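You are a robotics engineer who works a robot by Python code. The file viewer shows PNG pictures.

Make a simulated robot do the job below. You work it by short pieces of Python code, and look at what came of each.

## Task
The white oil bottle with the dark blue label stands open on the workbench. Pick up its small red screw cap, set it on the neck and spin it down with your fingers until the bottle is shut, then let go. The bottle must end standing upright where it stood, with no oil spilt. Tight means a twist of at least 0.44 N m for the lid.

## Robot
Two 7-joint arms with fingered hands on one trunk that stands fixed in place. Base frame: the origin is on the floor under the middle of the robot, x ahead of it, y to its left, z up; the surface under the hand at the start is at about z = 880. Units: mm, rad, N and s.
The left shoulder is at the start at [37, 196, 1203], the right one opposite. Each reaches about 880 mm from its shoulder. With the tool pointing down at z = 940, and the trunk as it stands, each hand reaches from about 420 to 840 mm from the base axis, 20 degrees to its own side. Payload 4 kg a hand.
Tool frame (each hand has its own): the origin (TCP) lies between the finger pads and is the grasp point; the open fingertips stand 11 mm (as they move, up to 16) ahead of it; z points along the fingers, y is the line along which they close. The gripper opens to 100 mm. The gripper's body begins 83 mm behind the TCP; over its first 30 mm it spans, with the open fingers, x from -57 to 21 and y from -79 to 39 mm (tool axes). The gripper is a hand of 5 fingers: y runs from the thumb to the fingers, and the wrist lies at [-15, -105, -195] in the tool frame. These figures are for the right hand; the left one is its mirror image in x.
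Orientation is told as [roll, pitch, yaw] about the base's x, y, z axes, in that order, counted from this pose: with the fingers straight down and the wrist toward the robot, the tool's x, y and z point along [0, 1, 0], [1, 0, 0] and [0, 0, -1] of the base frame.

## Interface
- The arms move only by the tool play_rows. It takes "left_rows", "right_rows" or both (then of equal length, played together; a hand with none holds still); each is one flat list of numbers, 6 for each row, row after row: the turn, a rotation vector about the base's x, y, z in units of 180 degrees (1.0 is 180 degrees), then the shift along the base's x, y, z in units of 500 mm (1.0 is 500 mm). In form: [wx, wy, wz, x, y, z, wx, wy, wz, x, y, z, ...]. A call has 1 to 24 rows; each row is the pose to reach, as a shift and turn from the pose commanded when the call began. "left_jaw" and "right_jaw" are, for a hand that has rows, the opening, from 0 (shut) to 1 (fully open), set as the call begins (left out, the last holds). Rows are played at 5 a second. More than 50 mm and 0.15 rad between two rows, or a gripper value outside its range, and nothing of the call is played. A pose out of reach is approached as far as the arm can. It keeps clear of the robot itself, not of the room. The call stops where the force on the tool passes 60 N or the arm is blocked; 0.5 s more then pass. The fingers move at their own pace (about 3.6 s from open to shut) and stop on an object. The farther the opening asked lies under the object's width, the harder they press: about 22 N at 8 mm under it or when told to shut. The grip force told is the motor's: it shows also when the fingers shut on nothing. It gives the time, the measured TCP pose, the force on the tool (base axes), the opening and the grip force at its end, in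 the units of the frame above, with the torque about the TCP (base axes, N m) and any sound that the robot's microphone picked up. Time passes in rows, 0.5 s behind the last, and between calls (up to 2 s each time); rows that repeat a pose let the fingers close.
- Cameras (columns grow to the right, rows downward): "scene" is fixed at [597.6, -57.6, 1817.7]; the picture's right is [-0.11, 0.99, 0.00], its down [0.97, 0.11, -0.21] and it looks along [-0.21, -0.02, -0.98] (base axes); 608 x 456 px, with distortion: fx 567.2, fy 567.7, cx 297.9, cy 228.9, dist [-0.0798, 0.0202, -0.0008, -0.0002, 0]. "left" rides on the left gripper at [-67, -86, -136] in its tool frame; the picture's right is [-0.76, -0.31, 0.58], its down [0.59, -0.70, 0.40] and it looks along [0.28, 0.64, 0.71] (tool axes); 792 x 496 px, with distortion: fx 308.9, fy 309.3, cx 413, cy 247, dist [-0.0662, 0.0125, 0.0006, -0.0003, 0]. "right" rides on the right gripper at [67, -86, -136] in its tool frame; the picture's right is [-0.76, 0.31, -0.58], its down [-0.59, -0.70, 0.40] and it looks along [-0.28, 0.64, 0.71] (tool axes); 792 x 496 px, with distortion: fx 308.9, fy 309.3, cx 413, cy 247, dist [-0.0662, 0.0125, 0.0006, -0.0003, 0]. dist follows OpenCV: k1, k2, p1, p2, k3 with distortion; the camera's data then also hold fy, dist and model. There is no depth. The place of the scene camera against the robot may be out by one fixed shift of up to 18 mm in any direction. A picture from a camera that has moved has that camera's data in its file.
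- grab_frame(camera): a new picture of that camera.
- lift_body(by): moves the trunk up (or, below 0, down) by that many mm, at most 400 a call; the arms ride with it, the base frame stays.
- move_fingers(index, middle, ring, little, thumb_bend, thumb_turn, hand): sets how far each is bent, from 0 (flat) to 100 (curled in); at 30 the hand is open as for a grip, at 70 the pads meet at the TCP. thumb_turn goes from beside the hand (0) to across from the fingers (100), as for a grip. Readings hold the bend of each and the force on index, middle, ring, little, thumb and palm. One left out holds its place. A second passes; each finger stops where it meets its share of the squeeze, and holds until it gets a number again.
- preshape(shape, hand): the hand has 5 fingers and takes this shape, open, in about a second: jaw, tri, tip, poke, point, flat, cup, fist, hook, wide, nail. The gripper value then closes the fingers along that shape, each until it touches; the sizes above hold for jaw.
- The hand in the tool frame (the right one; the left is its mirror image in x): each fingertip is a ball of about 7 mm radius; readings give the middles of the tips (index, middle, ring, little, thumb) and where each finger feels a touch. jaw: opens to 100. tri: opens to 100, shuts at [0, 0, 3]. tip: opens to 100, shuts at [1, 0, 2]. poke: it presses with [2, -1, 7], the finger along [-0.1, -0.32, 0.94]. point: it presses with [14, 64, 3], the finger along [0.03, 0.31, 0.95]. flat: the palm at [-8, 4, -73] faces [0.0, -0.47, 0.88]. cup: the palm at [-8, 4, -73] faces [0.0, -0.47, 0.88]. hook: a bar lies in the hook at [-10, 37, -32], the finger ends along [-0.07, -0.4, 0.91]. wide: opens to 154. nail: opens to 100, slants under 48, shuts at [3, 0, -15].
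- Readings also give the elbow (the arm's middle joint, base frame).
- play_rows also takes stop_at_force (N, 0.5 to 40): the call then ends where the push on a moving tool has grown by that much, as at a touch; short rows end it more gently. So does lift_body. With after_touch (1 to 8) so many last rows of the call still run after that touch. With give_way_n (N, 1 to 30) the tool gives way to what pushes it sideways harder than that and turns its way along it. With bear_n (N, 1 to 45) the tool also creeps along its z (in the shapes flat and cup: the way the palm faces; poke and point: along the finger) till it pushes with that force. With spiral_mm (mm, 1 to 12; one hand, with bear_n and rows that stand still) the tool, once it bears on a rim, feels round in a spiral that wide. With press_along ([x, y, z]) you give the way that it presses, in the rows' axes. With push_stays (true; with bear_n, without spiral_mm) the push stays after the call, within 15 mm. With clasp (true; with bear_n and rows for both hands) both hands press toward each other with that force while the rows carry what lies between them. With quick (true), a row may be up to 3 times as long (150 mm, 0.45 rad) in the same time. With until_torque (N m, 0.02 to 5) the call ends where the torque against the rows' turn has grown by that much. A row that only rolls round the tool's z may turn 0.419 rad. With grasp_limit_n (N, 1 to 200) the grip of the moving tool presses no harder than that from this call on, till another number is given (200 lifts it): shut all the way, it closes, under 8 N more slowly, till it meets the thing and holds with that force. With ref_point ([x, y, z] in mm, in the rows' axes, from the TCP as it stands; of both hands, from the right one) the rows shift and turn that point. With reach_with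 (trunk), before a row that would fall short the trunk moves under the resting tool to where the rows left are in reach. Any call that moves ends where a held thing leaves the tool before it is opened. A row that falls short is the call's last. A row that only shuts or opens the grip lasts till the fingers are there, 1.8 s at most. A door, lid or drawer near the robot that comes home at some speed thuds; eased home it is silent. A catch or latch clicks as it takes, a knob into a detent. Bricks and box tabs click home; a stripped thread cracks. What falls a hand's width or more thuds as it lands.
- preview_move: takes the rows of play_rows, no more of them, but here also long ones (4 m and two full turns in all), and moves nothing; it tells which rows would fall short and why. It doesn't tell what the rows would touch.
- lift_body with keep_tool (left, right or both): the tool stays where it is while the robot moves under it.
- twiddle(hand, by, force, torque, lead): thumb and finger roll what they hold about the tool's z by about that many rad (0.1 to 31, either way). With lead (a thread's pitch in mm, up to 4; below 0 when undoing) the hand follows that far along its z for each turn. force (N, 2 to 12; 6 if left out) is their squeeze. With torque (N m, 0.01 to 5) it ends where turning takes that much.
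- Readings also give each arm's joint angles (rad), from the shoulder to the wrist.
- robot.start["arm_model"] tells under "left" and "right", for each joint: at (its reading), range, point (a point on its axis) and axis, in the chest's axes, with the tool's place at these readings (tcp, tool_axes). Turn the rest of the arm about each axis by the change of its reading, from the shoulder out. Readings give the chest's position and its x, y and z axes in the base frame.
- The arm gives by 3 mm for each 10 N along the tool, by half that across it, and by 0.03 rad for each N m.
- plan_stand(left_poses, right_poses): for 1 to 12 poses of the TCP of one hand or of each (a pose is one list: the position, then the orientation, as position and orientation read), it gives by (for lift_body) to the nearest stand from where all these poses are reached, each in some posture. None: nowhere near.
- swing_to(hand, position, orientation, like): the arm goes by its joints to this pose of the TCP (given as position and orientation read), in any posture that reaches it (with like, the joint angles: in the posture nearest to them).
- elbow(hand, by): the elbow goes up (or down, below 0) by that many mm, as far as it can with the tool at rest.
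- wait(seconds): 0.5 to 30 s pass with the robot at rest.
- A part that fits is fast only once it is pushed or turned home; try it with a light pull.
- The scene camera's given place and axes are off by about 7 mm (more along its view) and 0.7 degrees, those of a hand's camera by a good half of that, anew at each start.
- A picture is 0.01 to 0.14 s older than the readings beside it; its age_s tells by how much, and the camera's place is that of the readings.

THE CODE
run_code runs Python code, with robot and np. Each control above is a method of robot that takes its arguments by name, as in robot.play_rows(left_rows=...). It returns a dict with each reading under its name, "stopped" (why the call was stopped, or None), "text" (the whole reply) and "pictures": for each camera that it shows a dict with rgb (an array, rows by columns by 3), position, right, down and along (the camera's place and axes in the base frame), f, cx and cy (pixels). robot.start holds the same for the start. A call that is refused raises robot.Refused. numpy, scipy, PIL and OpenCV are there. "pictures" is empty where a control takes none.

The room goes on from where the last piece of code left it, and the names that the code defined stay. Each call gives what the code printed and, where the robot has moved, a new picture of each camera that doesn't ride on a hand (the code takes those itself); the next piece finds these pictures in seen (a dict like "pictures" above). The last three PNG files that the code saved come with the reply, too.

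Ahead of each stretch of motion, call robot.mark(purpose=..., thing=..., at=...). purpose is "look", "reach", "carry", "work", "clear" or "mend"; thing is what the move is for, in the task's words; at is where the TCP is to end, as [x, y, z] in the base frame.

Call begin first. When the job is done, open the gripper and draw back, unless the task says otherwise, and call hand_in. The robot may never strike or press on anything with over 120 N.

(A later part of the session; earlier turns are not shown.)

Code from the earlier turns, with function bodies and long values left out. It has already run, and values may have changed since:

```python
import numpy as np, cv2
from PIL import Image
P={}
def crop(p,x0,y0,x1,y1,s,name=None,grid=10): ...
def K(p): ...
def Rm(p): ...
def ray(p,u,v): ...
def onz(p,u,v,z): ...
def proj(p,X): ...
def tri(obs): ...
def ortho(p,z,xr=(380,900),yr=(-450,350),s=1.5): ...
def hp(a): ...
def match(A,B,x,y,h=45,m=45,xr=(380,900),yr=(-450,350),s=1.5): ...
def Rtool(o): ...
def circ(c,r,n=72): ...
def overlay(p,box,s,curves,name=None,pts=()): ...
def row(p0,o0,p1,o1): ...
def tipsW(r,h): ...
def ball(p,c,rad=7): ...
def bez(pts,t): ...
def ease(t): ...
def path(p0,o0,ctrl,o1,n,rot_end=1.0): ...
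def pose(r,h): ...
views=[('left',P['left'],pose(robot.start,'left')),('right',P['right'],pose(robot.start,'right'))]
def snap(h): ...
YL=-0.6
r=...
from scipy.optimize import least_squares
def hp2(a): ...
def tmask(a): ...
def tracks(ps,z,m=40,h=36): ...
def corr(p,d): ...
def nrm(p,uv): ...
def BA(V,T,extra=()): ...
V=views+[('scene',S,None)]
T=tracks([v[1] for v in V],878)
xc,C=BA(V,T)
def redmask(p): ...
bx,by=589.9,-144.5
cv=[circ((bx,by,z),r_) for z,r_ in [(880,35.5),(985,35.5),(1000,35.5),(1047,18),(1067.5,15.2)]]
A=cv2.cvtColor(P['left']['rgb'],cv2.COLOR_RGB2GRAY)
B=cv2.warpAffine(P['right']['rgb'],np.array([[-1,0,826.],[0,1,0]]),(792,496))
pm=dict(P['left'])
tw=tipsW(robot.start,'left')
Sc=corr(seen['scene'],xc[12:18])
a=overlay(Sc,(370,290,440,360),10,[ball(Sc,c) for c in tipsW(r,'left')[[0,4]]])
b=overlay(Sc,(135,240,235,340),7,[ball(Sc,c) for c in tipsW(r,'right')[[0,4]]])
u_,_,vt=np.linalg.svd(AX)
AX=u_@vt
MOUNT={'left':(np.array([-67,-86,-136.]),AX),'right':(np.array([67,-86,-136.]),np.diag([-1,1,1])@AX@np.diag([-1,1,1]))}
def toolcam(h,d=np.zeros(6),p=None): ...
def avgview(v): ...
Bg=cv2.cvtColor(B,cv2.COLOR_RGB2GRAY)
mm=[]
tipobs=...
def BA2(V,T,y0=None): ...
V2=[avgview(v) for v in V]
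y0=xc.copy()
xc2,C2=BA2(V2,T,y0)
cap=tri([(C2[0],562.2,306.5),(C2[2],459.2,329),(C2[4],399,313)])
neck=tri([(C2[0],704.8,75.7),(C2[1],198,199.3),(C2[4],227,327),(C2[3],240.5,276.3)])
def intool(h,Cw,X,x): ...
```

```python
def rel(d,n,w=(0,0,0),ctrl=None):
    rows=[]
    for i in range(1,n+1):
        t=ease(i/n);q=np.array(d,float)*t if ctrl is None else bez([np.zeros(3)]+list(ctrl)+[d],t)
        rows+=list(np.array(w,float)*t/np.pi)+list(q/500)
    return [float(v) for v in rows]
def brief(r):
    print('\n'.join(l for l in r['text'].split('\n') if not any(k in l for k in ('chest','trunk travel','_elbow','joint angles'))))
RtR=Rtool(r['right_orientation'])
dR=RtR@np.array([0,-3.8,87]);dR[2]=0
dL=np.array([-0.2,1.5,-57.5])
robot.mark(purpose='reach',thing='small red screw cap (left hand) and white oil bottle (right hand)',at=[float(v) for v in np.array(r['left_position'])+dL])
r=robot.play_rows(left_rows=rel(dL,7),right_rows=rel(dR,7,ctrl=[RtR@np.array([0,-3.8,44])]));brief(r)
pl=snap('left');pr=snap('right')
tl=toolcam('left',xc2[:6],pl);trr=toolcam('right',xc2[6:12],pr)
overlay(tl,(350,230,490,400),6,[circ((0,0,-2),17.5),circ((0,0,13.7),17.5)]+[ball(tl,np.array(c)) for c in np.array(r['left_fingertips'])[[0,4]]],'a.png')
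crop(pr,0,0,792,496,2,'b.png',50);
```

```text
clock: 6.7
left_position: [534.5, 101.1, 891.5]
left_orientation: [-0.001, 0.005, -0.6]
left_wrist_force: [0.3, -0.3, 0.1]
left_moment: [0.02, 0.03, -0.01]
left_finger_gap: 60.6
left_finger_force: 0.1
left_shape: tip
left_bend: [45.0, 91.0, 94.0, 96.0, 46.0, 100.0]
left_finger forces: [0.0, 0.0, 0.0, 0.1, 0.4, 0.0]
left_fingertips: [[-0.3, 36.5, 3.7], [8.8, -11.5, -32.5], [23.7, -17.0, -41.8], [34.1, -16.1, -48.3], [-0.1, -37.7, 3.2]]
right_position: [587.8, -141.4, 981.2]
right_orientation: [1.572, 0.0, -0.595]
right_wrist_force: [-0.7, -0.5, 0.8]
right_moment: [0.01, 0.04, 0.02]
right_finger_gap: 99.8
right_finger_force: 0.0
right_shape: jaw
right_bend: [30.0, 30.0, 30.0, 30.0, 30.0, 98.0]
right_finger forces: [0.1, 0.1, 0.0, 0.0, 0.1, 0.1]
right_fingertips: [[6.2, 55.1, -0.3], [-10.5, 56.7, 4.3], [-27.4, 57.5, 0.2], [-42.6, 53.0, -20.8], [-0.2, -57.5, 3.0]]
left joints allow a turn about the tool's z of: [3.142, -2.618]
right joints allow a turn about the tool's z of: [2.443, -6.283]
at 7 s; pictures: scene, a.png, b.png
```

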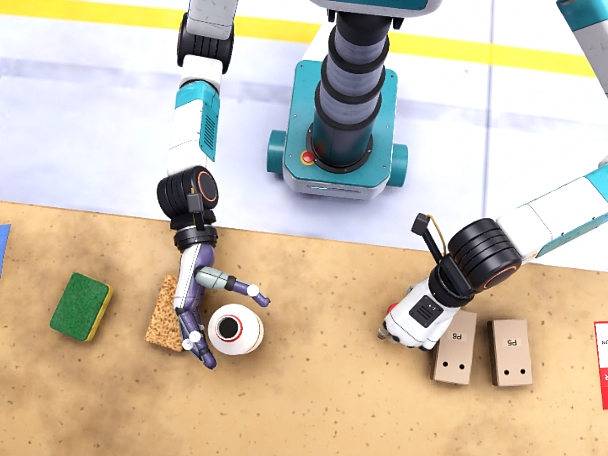

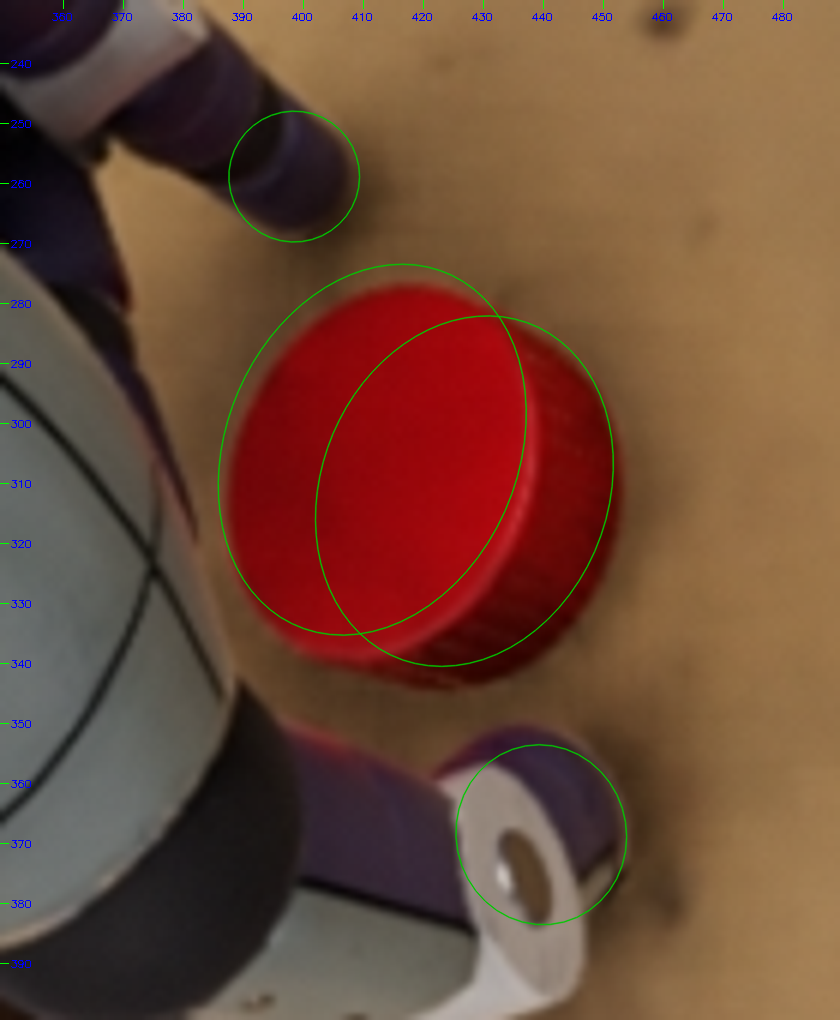

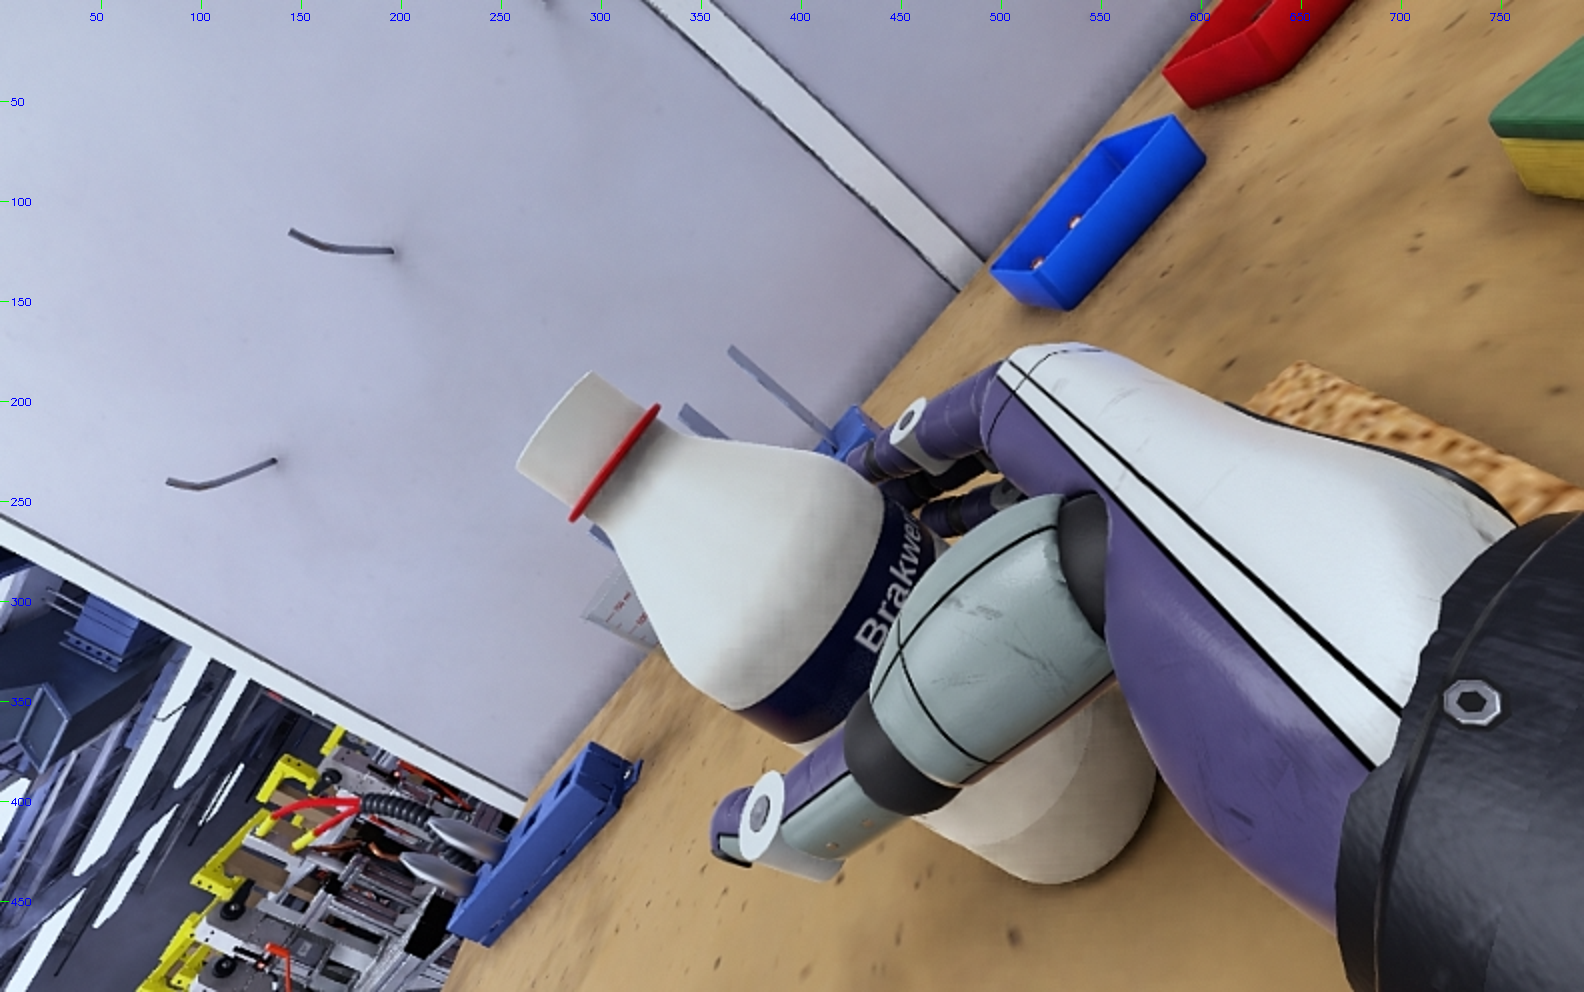

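```python
pr_before=pr;r_before=r
RtL=Rtool(r['left_orientation'])
d=RtL@np.array([0,-1.5,-0.7])
r=robot.play_rows(left_rows=([0,0,0]+[float(v) for v in d/500])*8,right_rows=[0.]*48,left_jaw=0.0,right_jaw=0.0,grasp_limit_n=9);brief(r)
pl=snap('left');pr=snap('right')
tl=toolcam('left',xc2[:6],pl);trr=toolcam('right',xc2[6:12],pr)
overlay(tl,(350,230,490,400),6,[circ((0,0,-2),17.5),circ((0,0,13.7),17.5)]+[ball(tl,np.array(c)) for c in np.array(r['left_fingertips'])[[0,4]]],'a.png')
Image.fromarray(np.hstack([crop(pr_before,240,160,600,460,2,None,50),crop(pr,240,160,600,460,2,None,50)])).save('b.png')
```

```text
clock: 8.8
left_position: [533.3, 100.8, 893.8]
left_orientation: [-0.001, 0.005, -0.6]
left_wrist_force: [0.0, -0.1, 0.4]
left_mean force: [0.0, 0.1, 0.0]
left_moment: [0.01, 0.0, 0.01]
left_finger_gap: 30.4
left_finger_force: 8.7
left_shape: tip
left_bend: [60.0, 95.0, 97.0, 100.0, 55.0, 100.0]
left_finger forces: [8.3, 0.0, 0.0, 0.0, 8.4, 0.0]
left_fingertips: [[0.5, 17.9, 3.8], [9.0, -15.0, -38.7], [23.5, -17.6, -46.7], [31.9, -17.3, -55.3], [0.0, -26.7, 3.1]]
left_touch: [[-0.6, 13.1, 3.1], -, -, -, [0.5, -20.8, 1.5]]
right_position: [588.6, -141.2, 978.7]
right_orientation: [1.572, 0.0, -0.595]
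right_wrist_force: [0.4, -0.3, 0.0]
right_mean force: [-0.06, -0.11, 0.1]
right_moment: [-0.03, 0.01, -0.01]
right_finger_gap: 65.9
right_finger_force: 6.8
right_shape: jaw
right_bend: [45.0, 45.0, 45.0, 45.0, 41.0, 99.0]
right_finger forces: [0.0, 0.2, 0.1, 0.0, 0.1, 0.0]
right_fingertips: [[6.2, 38.0, 3.7], [-11.7, 38.2, 4.5], [-26.7, 38.3, 0.9], [-43.5, 40.0, -13.9], [0.1, -44.3, 3.3]]
left joints allow a turn about the tool's z of: [3.142, -2.443]
right joints allow a turn about the tool's z of: [2.443, -6.283]
at 9 s; pictures: scene, a.png, b.png
```

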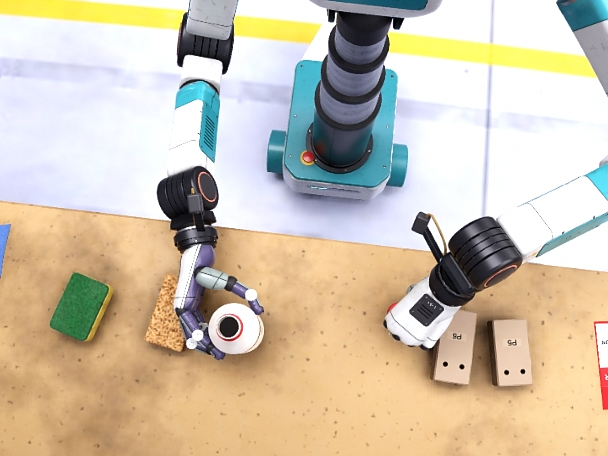

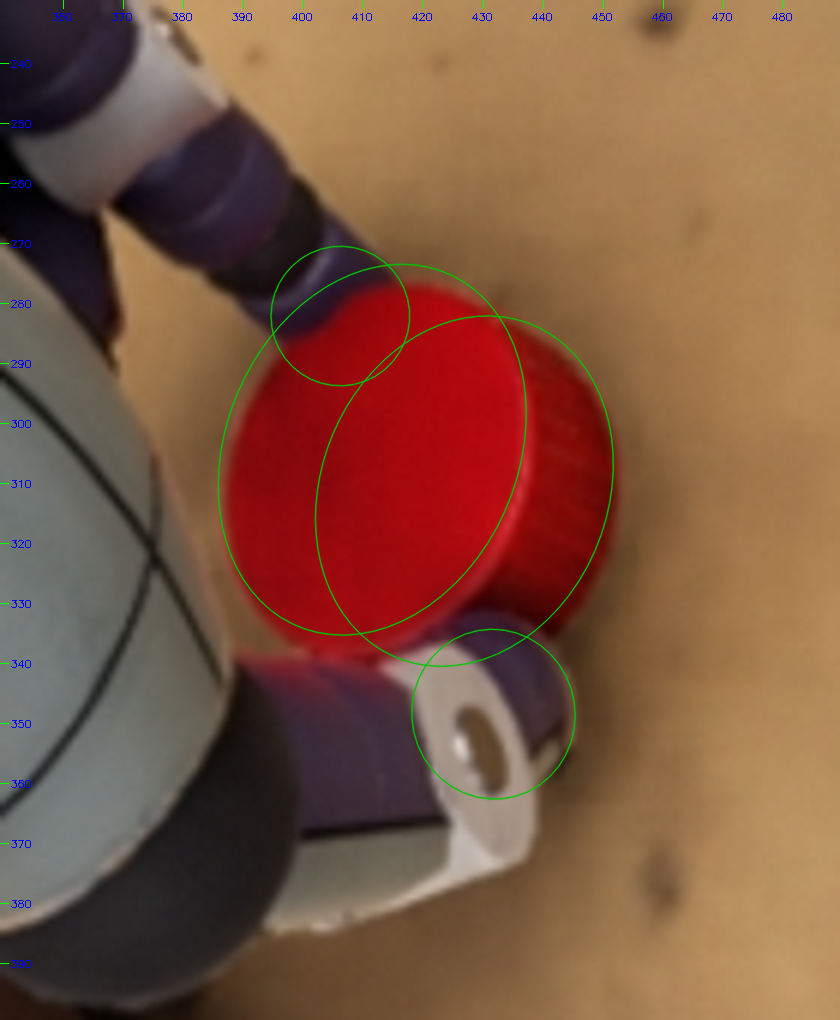

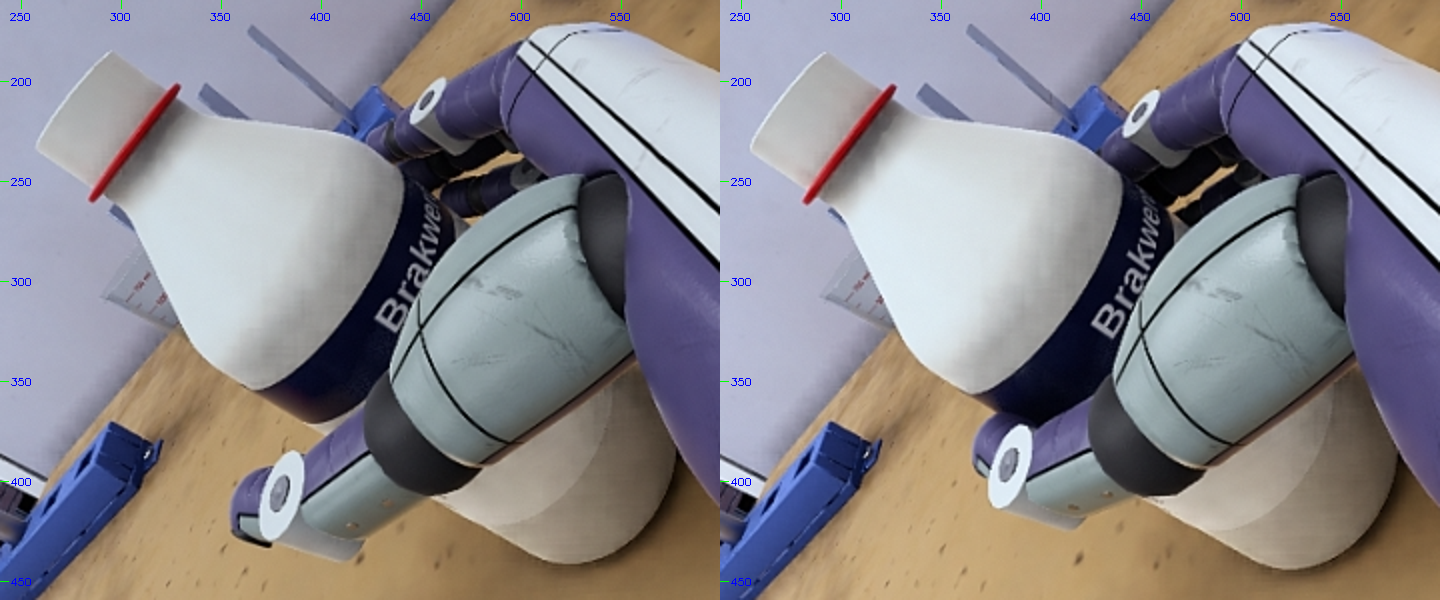

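```python
pl_grip=pl
p0=np.array([533.3,101.2,893.0]);tgt=np.array([592.0,-145.5,1092])
lrows=path(p0,[0,0,YL],[[533.3,101.2,1060],[550,30,1140],[590,-135,1125],tgt],[0,0,YL],16)
pv=robot.preview_move(left_rows=lrows);print(pv['text'])
if 'every row is in reach' in pv['text']:
    robot.mark(purpose='carry',thing='small red screw cap',at=[592,-145.5,1070])
    r=robot.play_rows(left_rows=lrows);brief(r)
    pl=snap('left');pr=snap('right')
    crop(pl,330,220,560,420,5,'a.png');crop(pr,180,100,480,380,4,'b.png')
```

```text
every row is in reach
left fingertips at the last pose, as now bent (base frame): [[606.0, -154.0, 1089.0], [584.0, -128.0, 1132.0], [589.0, -115.0, 1140.0], [595.0, -108.0, 1148.0], [569.0, -129.0, 1090.0]]
clock: 13.2
left_position: [591.1, -142.5, 1092.8]
left_orientation: [0.001, 0.003, -0.598]
left_wrist_force: [-0.3, 0.2, 0.1]
left_moment: [0.02, -0.02, 0.01]
left_finger_gap: 30.2
left_finger_force: 9.0
left_shape: tip
left_bend: [60.0, 100.0, 100.0, 100.0, 55.0, 100.0]
left_finger forces: [8.2, 0.1, 0.0, 0.0, 8.1, 0.0]
left_fingertips: [[0.5, 17.9, 3.8], [8.0, -16.1, -49.0], [22.6, -18.9, -55.1], [31.4, -17.6, -63.0], [0.0, -26.7, 3.1]]
left_touch: [[-1.5, 13.7, 3.0], -, -, -, [-0.4, -23.2, 2.2]]
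right_position: [590.0, -141.1, 978.7]
right_orientation: [1.572, 0.0, -0.595]
right_wrist_force: [-1.6, 0.2, 0.5]
right_moment: [-0.02, 0.01, -0.01]
right_finger_gap: 60.1
right_finger_force: 8.8
right_shape: jaw
right_bend: [46.0, 46.0, 46.0, 43.0, 45.0, 99.0]
right_finger forces: [4.9, 3.2, 0.5, 0.0, 9.4, 0.0]
right_fingertips: [[5.8, 36.9, 4.2], [-11.1, 36.9, 4.7], [-26.7, 38.3, 0.9], [-43.3, 41.7, -14.8], [0.1, -41.2, 2.2]]
right_touch: [[6.1, 31.0, 3.8], [-10.9, 31.4, 4.2], [-27.5, 31.4, 0.7], -, [-0.3, -35.5, 3.5]]
left joints allow a turn about the tool's z of: [1.222, -1.571]
at 13 s; pictures: scene, a.png, b.png
```

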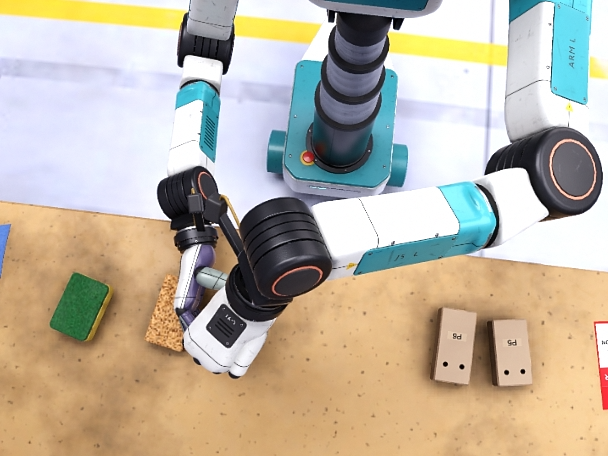

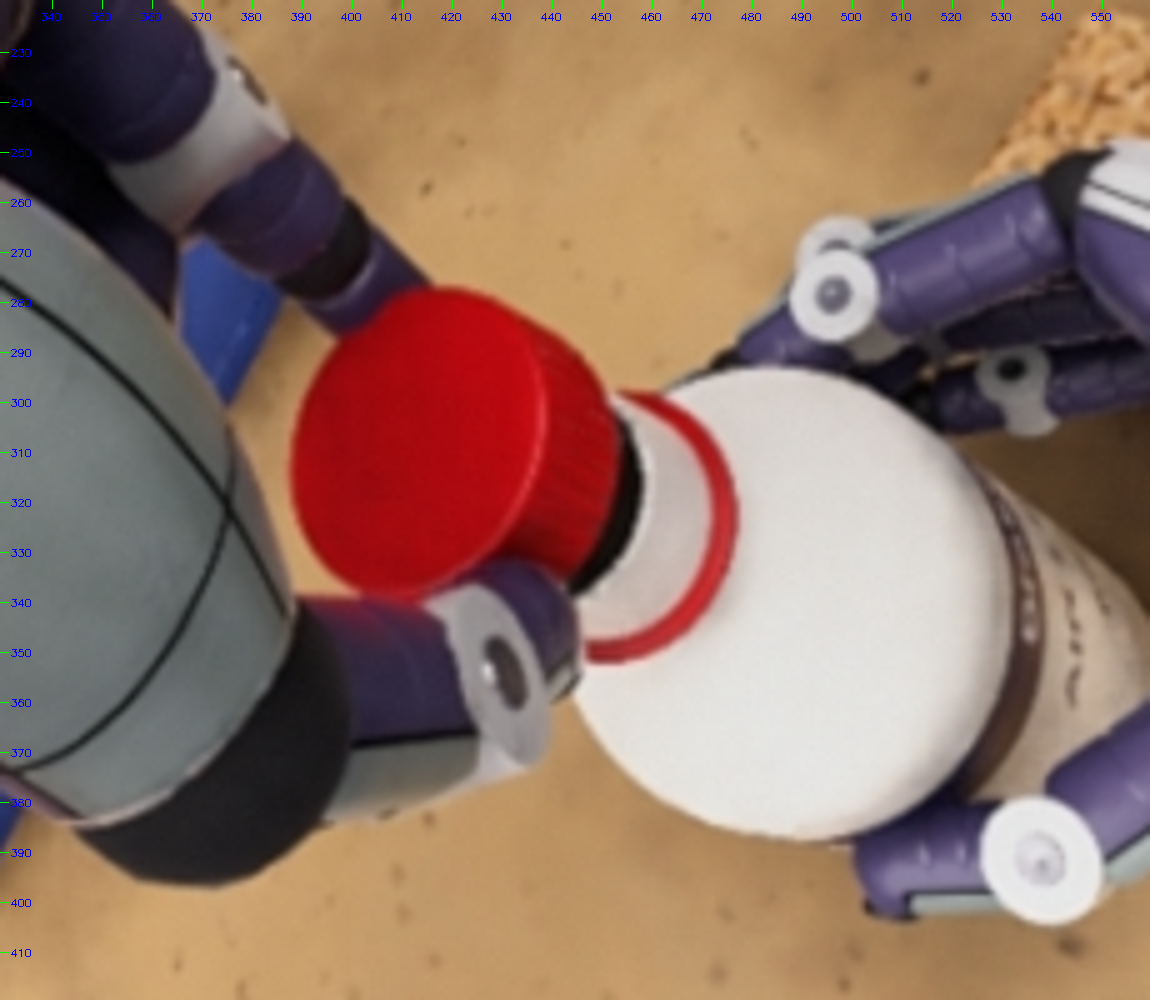

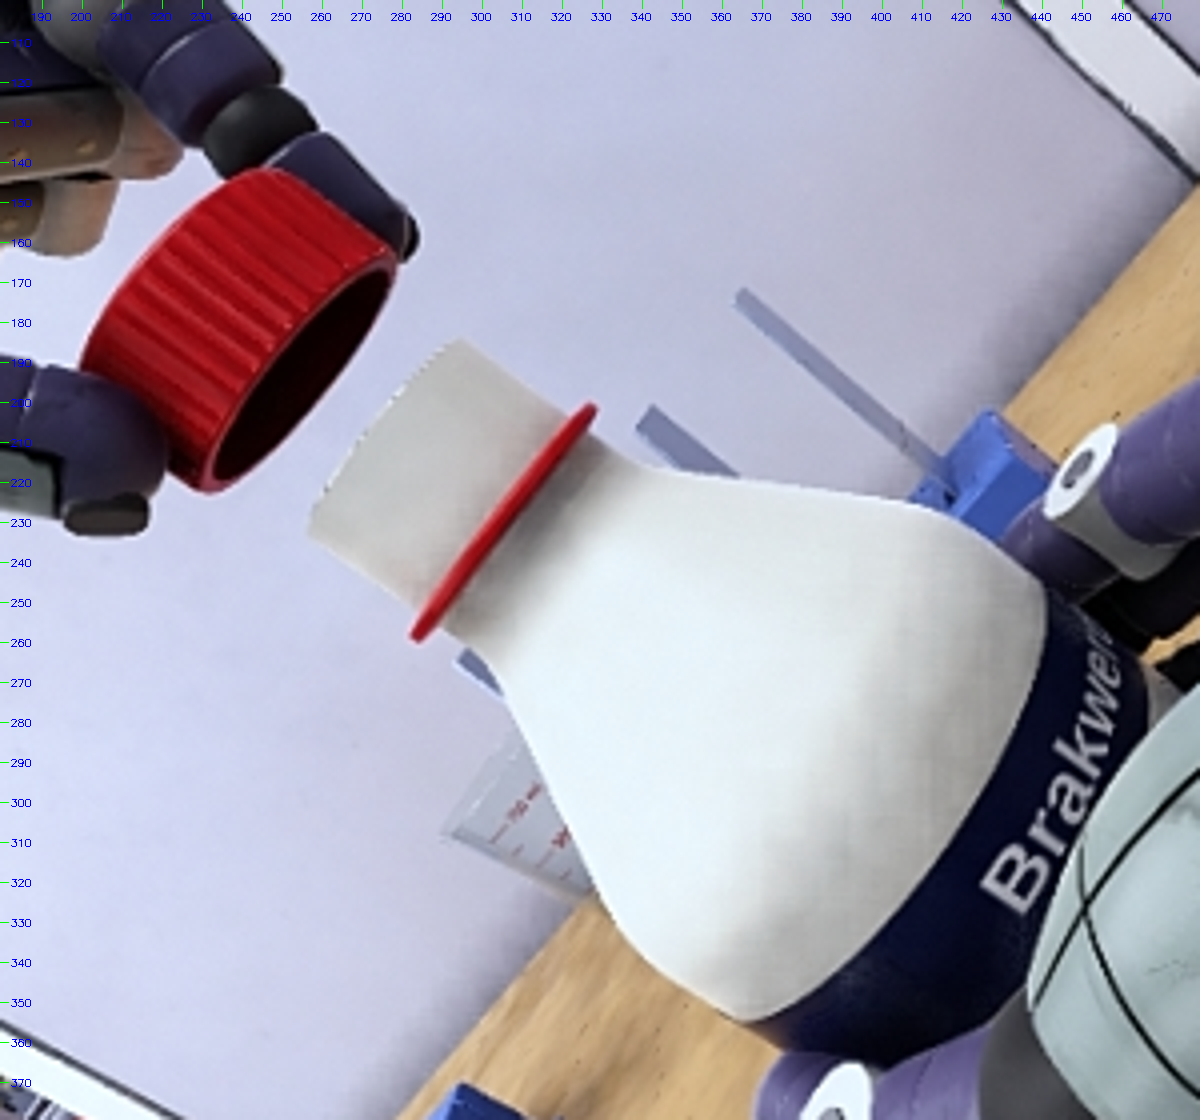

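```python
robot.mark(purpose='work',thing='white oil bottle (hold it firmly)',at=[589,-141,980])
r=robot.play_rows(right_rows=[0.]*12,right_jaw=0.0,grasp_limit_n=24);brief(r)
pl=snap('left');pr=snap('right')
Cl=corr(avgview(views[-2])[1],xc2[:6]);Cr=corr(avgview(views[-1])[1],xc2[6:12])
def virt(p,target,f,W,H):
    a=np.array(target,float)-p['position'];dz=a[2]/np.hypot(a[0],a[1]);a[2]=0;a/=np.linalg.norm(a)
    dn=np.array([0,0,-1.]);rt=np.cross(dn,a)
    q={'position':p['position'],'right':rt,'down':dn,'along':a,'f':f,'fy':f,'cx':W/2,'cy':H/2+dz*f,'dist':np.zeros(5)}
    u,v=np.meshgrid(np.arange(W),np.arange(H));D=np.stack([(u-q['cx'])/f,(v-q['cy'])/f,np.ones_like(u,float)],-1).reshape(-1,3)@Rm(q)
    Xc=D@Rm(p).T;x=Xc[:,0]/Xc[:,2];y=Xc[:,1]/Xc[:,2];r2=x*x+y*y;k1,k2,p1,p2,_=p['dist'];g=1+k1*r2+k2*r2*r2
    U=(x*g+2*p1*x*y+p2*(r2+2*x*x))*p['f']+p['cx'];Vv=(y*g+p1*(r2+2*y*y)+2*p2*x*y)*p['fy']+p['cy']
    q['rgb']=cv2.remap(p['rgb'],U.reshape(H,W).astype('f4'),Vv.reshape(H,W).astype('f4'),cv2.INTER_CUBIC);return q
vr=virt(Cr,[589,-143,1060],1600,900,1000)
crop(vr,0,0,900,1000,1,'a.png',50)
crop(pl,380,265,490,365,10,'b.png');
```

```text
clock: 14.8
left_position: [590.9, -143.3, 1093.1]
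left_orientation: [0.001, 0.003, -0.6]
left_wrist_force: [0.4, -0.6, 0.0]
left_mean force: [0.13, 0.02, -0.09]
left_moment: [-0.01, -0.04, -0.02]
left_finger_gap: 30.2
left_finger_force: 8.8
left_shape: tip
left_bend: [60.0, 100.0, 100.0, 100.0, 55.0, 100.0]
left_finger forces: [8.1, 0.0, 0.1, 0.0, 8.1, 0.1]
left_fingertips: [[0.5, 17.9, 3.8], [8.0, -16.1, -49.0], [22.6, -18.9, -55.1], [31.4, -17.6, -63.0], [0.0, -26.7, 3.1]]
left_touch: [[-1.0, 14.0, 3.3], -, -, -, [0.4, -21.6, 1.9]]
right_position: [588.8, -141.3, 980.1]
right_orientation: [1.572, -0.001, -0.595]
right_wrist_force: [0.2, 0.0, -0.7]
right_mean force: [-0.14, -0.43, 0.42]
right_moment: [-0.07, -0.09, 0.0]
right_finger_gap: 59.2
right_finger_force: 22.3
right_shape: jaw
right_bend: [46.0, 46.0, 47.0, 43.0, 46.0, 100.0]
right_finger forces: [13.6, 7.8, 2.4, 0.0, 23.6, 0.0]
right_fingertips: [[5.8, 36.9, 4.2], [-11.1, 36.9, 4.7], [-27.9, 36.8, 0.7], [-43.3, 41.7, -14.8], [-0.6, -39.1, 3.1]]
right_touch: [[6.6, 31.0, -13.0], [-11.5, 32.3, 4.6], [-28.0, 32.7, 1.0], -, [0.2, -35.9, 2.3]]
right joints allow a turn about the tool's z of: [2.443, -6.283]
at 15 s; pictures: scene, a.png, b.png
```

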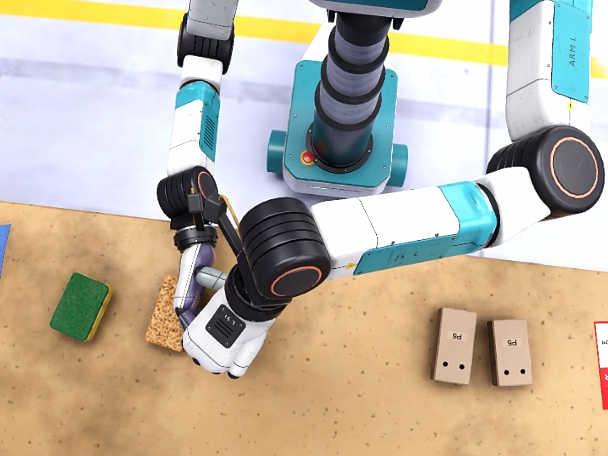

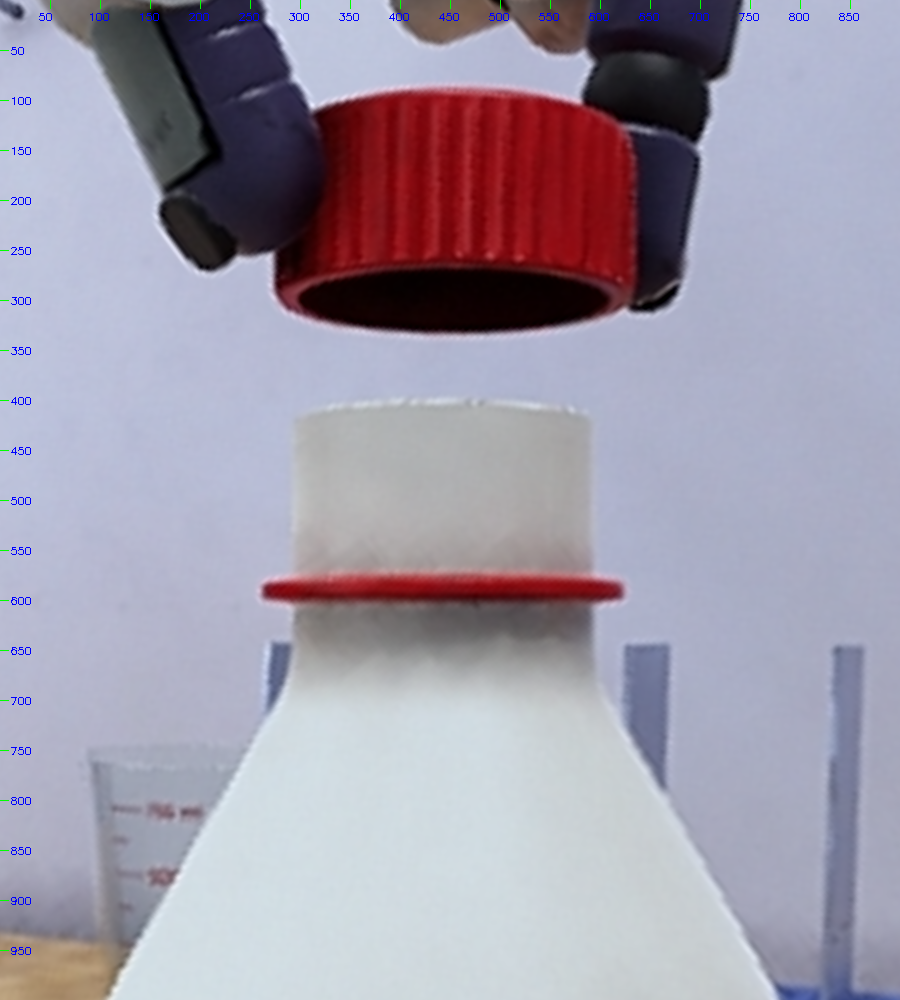

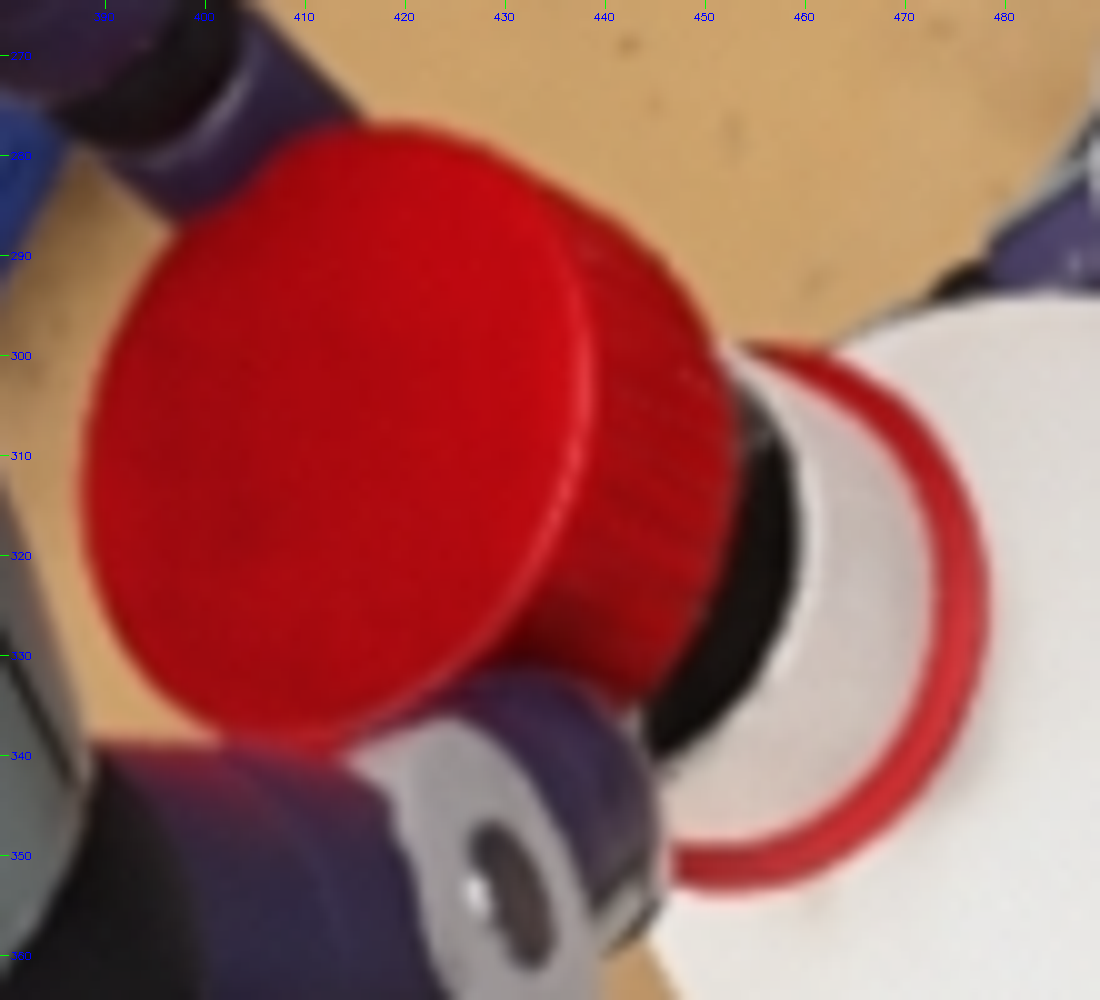

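```python
D=np.hypot(*(np.array([589,-143])-Cr['position'][:2]));print(D,vr['right'],vr['along'])
zv=lambda v:Cr['position'][2]-(v-vr['cy'])*D/1600
print('cap top',zv(125),'cap bottom',zv(292),'neck top',zv(414),'ring',zv(580),zv(598),'cap dia',362*D/1600,'neck dia',298*D/1600)
def fitc(p,pts,z,r0=None):
    X=np.array([onz(p,380+a/10-0.5,265+b/10-0.5,z)[:2] for a,b in pts])
    s=least_squares(lambda c:np.linalg.norm(X-c[:2],axis=1)-(c[2] if r0 is None else r0),[589,-143,17]);return s.x,s.fun.round(1)
ctop=[(400,121),(300,134),(130,300),(82,480),(110,630),(200,732),(470,650),(560,520),(595,380),(560,230)]
cbot=[(660,262),(715,340),(738,430),(720,560),(680,650)]
ntop=[(760,365),(805,430),(822,530),(795,640),(740,720),(680,770)]
ring=[(820,350),(900,400),(965,490),(990,600),(960,730),(880,835),(790,883),(700,893)]
print('ctop',fitc(Cl,ctop,zv(125)));print('cbot',fitc(Cl,cbot,zv(292),17.7));print('ntop',fitc(Cl,ntop,zv(414),14.7),fitc(Cl,ntop,zv(414)));print('ring',fitc(Cl,ring,zv(595),17.8),fitc(Cl,ring,zv(595)))
```

```text
161.0787563772406 [ 0.3875 -0.9219  0.    ] [0.9219 0.3875 0.    ]
cap top 1097.7528335259158 cap bottom 1080.9402383290412 neck top 1068.6579831552767 ring 1051.946062181138 1050.133926171894 cap dia 36.44406863035069 neck dia 30.00091837526106
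ctop (array([ 587.0693, -143.576 ,   16.9653]), array([ 0. ,  0.2, -0.3, -0.3,  0.1,  0.6, -0.4, -0.2,  0.2,  0.1]))
cbot (array([ 588.6548, -143.0694,   17.    ]), array([-0.2,  0.1,  0.2, -0.1, -0.1]))
ntop (array([ 586.7587, -143.5119,   17.    ]), array([-0.1,  0.1,  0.1, -0. , -0.1,  0.1])) (array([ 586.6124, -143.5551,   14.5751]), array([-0.1,  0.1,  0.1, -0.1, -0.1,  0.1]))
ring (array([ 587.4638, -142.8348,   17.    ]), array([ 0.2, -0.3, -0.1,  0.2,  0.1,  0. , -0.1, -0. ])) (array([ 587.4028, -142.8502,   17.7517]), array([ 0.2, -0.2, -0.1,  0.2,  0.1,  0. , -0.1,  0. ]))
at 15 s; pictures: none, as the robot has not moved
```

```python
zs=[4,8,10.5]+list(np.arange(12,27.1,1.25))
rows=[]
for z in zs: rows+=[0,0,0,-0.9/500,0.8/500,-float(z)/500]
robot.mark(purpose='carry',thing='small red screw cap',at=[590,-142.5,1070])
r=robot.play_rows(left_rows=rows,stop_at_force=2.5);brief(r)
def look(name='a.png'):
    global pl,pr,vr
    pl=snap('left');pr=snap('right')
    q=dict(Cr);q['rgb']=pr['rgb'];vr=virt(q,[589,-143,1060],1600,900,1000)
    crop(vr,0,0,900,1000,1,name,50);crop(pl,330,220,580,420,5,'b.png')
look()
```

```text
clock: 18.3
left_position: [590.4, -143.6, 1071.3]
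left_orientation: [0.001, 0.003, -0.6]
left_wrist_force: [-0.4, -0.9, -0.3]
left_moment: [-0.03, 0.01, 0.02]
left_finger_gap: 30.2
left_finger_force: 8.9
left_shape: tip
left_bend: [60.0, 100.0, 100.0, 100.0, 55.0, 100.0]
left_finger forces: [8.0, 0.1, 0.0, 0.0, 8.6, 0.0]
left_fingertips: [[0.5, 17.9, 3.8], [8.0, -16.1, -49.0], [22.6, -18.9, -55.1], [31.4, -17.6, -63.0], [0.0, -26.7, 3.1]]
left_touch: [[-1.0, 13.1, 2.5], -, -, -, [0.5, -22.1, 2.5]]
right_position: [588.9, -141.2, 980.2]
right_orientation: [1.572, 0.0, -0.595]
right_wrist_force: [0.3, 0.8, 0.5]
right_moment: [-0.01, 0.01, -0.01]
right_finger_gap: 58.3
right_finger_force: 21.6
right_shape: jaw
right_bend: [46.0, 46.0, 46.0, 39.0, 46.0, 100.0]
right_finger forces: [13.7, 8.3, 2.7, 0.0, 24.7, 0.0]
right_fingertips: [[5.8, 36.9, 4.2], [-11.1, 36.9, 4.7], [-27.9, 36.8, 0.7], [-43.0, 46.6, -16.7], [-0.6, -39.1, 3.1]]
right_touch: [[7.0, 30.6, -13.0], [-11.0, 32.6, 3.7], [-27.2, 31.0, 0.0], -, [0.1, -35.3, 2.8]]
left joints allow a turn about the tool's z of: [1.396, -1.571]
stopped in row 15 (left hand): the force on the tool changed by as much as was asked; the commanded pose now lies on the row's line, as far along as the tool got
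at 18 s; pictures: scene, a.png, b.png
```

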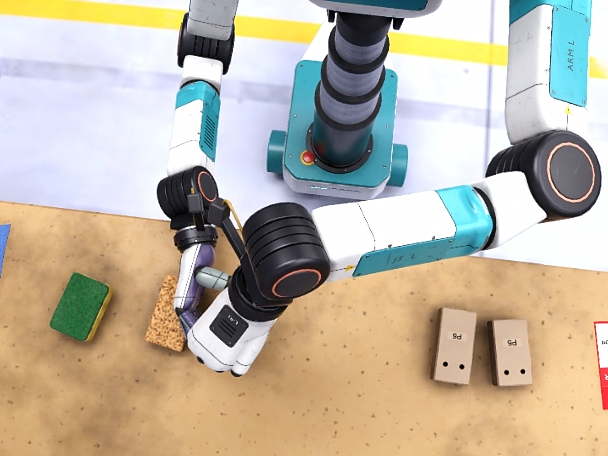

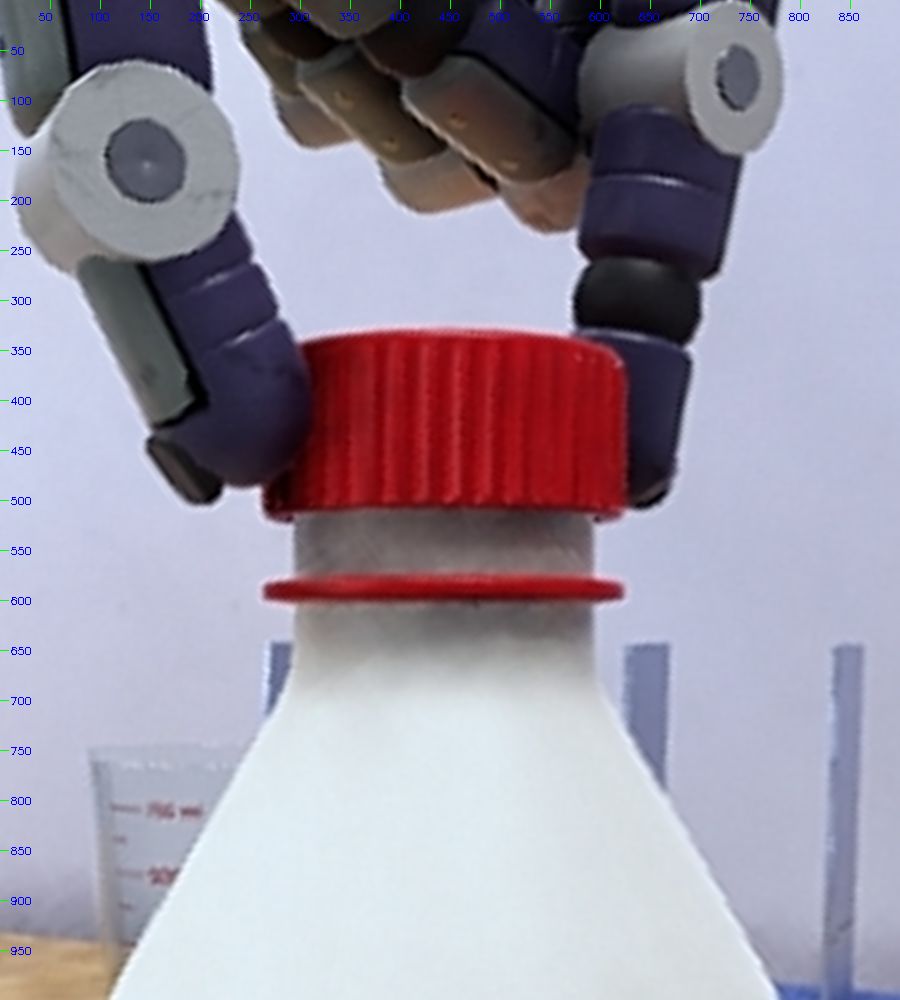

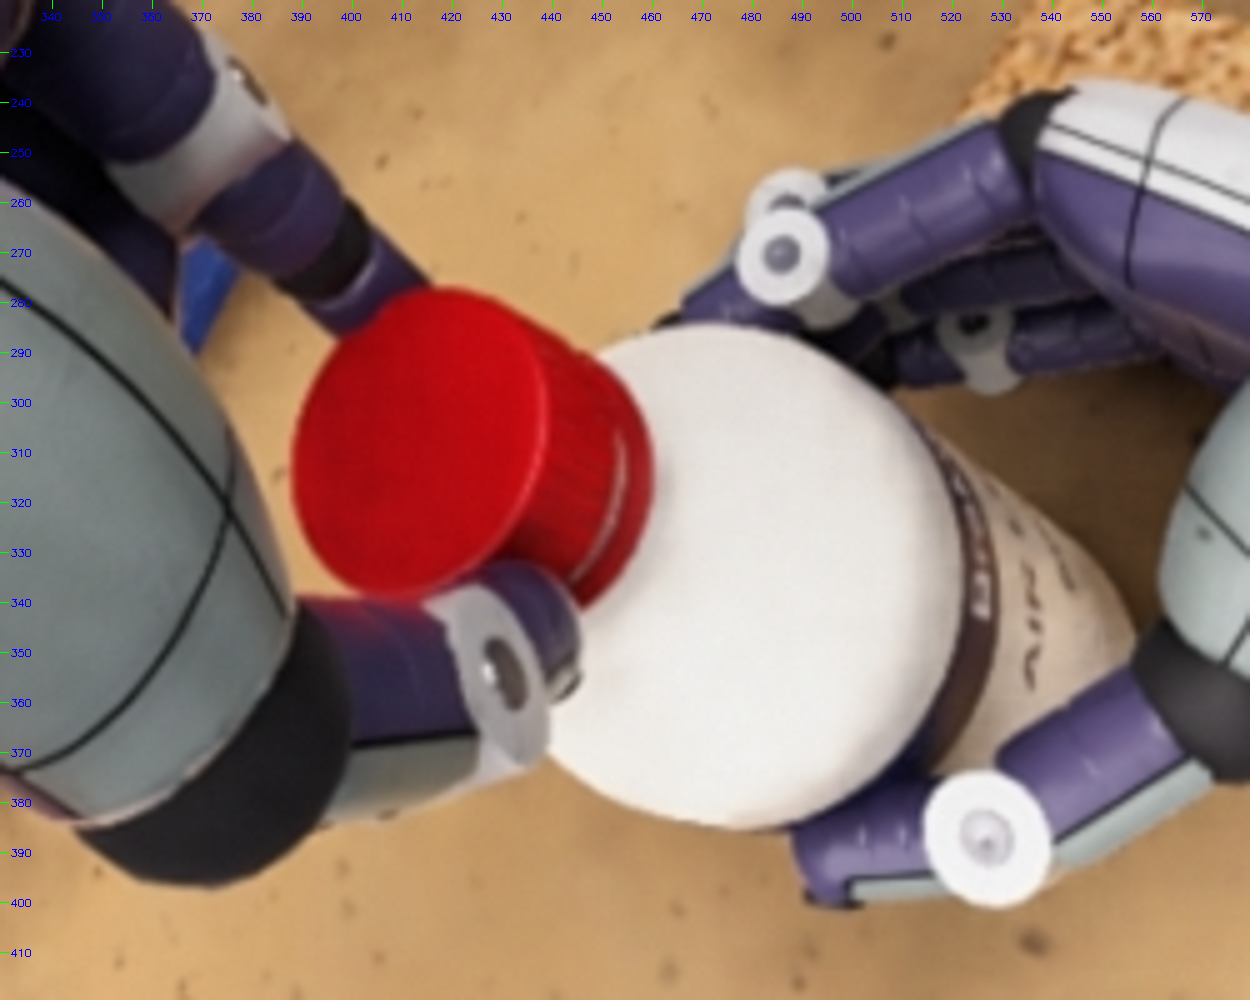

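```python
vr_set=vr;pr_set=pr
robot.mark(purpose='work',thing='small red screw cap',at=[590,-143,1066])
r=robot.twiddle(hand='left',by=4.5,force=7,torque=0.3,lead=3.0);brief(r)
look()
```

```text
clock: 43.0
left_position: [589.2, -144.3, 1067.4]
left_orientation: [0.002, 0.0, -1.18]
left_wrist_force: [-0.1, -0.5, -0.9]
left_mean force: [1.38, 0.25, 0.52]
left_moment: [-0.03, 0.01, 0.01]
left_finger_gap: 45.7
left_finger_force: 0.0
left_shape: tip
left_bend: [51.0, 92.0, 95.0, 97.0, 51.0, 100.0]
left_finger forces: [0.0, 0.1, 0.1, 0.1, 0.1, 0.0]
left_fingertips: [[-0.3, 29.8, 4.4], [9.0, -12.0, -34.3], [22.7, -16.3, -44.3], [32.9, -15.8, -51.5], [0.2, -31.3, 3.3]]
right_position: [589.0, -141.0, 980.3]
right_orientation: [1.572, -0.001, -0.595]
right_wrist_force: [0.8, 0.7, 0.2]
right_mean force: [-0.86, 0.33, 0.46]
right_moment: [-0.04, -0.04, -0.01]
right_finger_gap: 58.7
right_finger_force: 22.3
right_shape: jaw
right_bend: [46.0, 46.0, 46.0, 33.0, 46.0, 100.0]
right_finger forces: [14.1, 8.0, 2.7, 0.0, 24.6, 0.0]
right_fingertips: [[5.8, 36.9, 4.2], [-11.1, 36.9, 4.7], [-27.9, 36.8, 0.7], [-43.3, 52.5, -18.7], [-0.6, -39.1, 3.1]]
right_touch: [[7.2, 30.7, -13.1], [-11.0, 32.9, 4.5], [-28.1, 32.3, 1.0], -, [-0.1, -34.5, 2.9]]
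fingers rolled: 4.485
strokes: 8
at 43 s; pictures: scene, a.png, b.png
```

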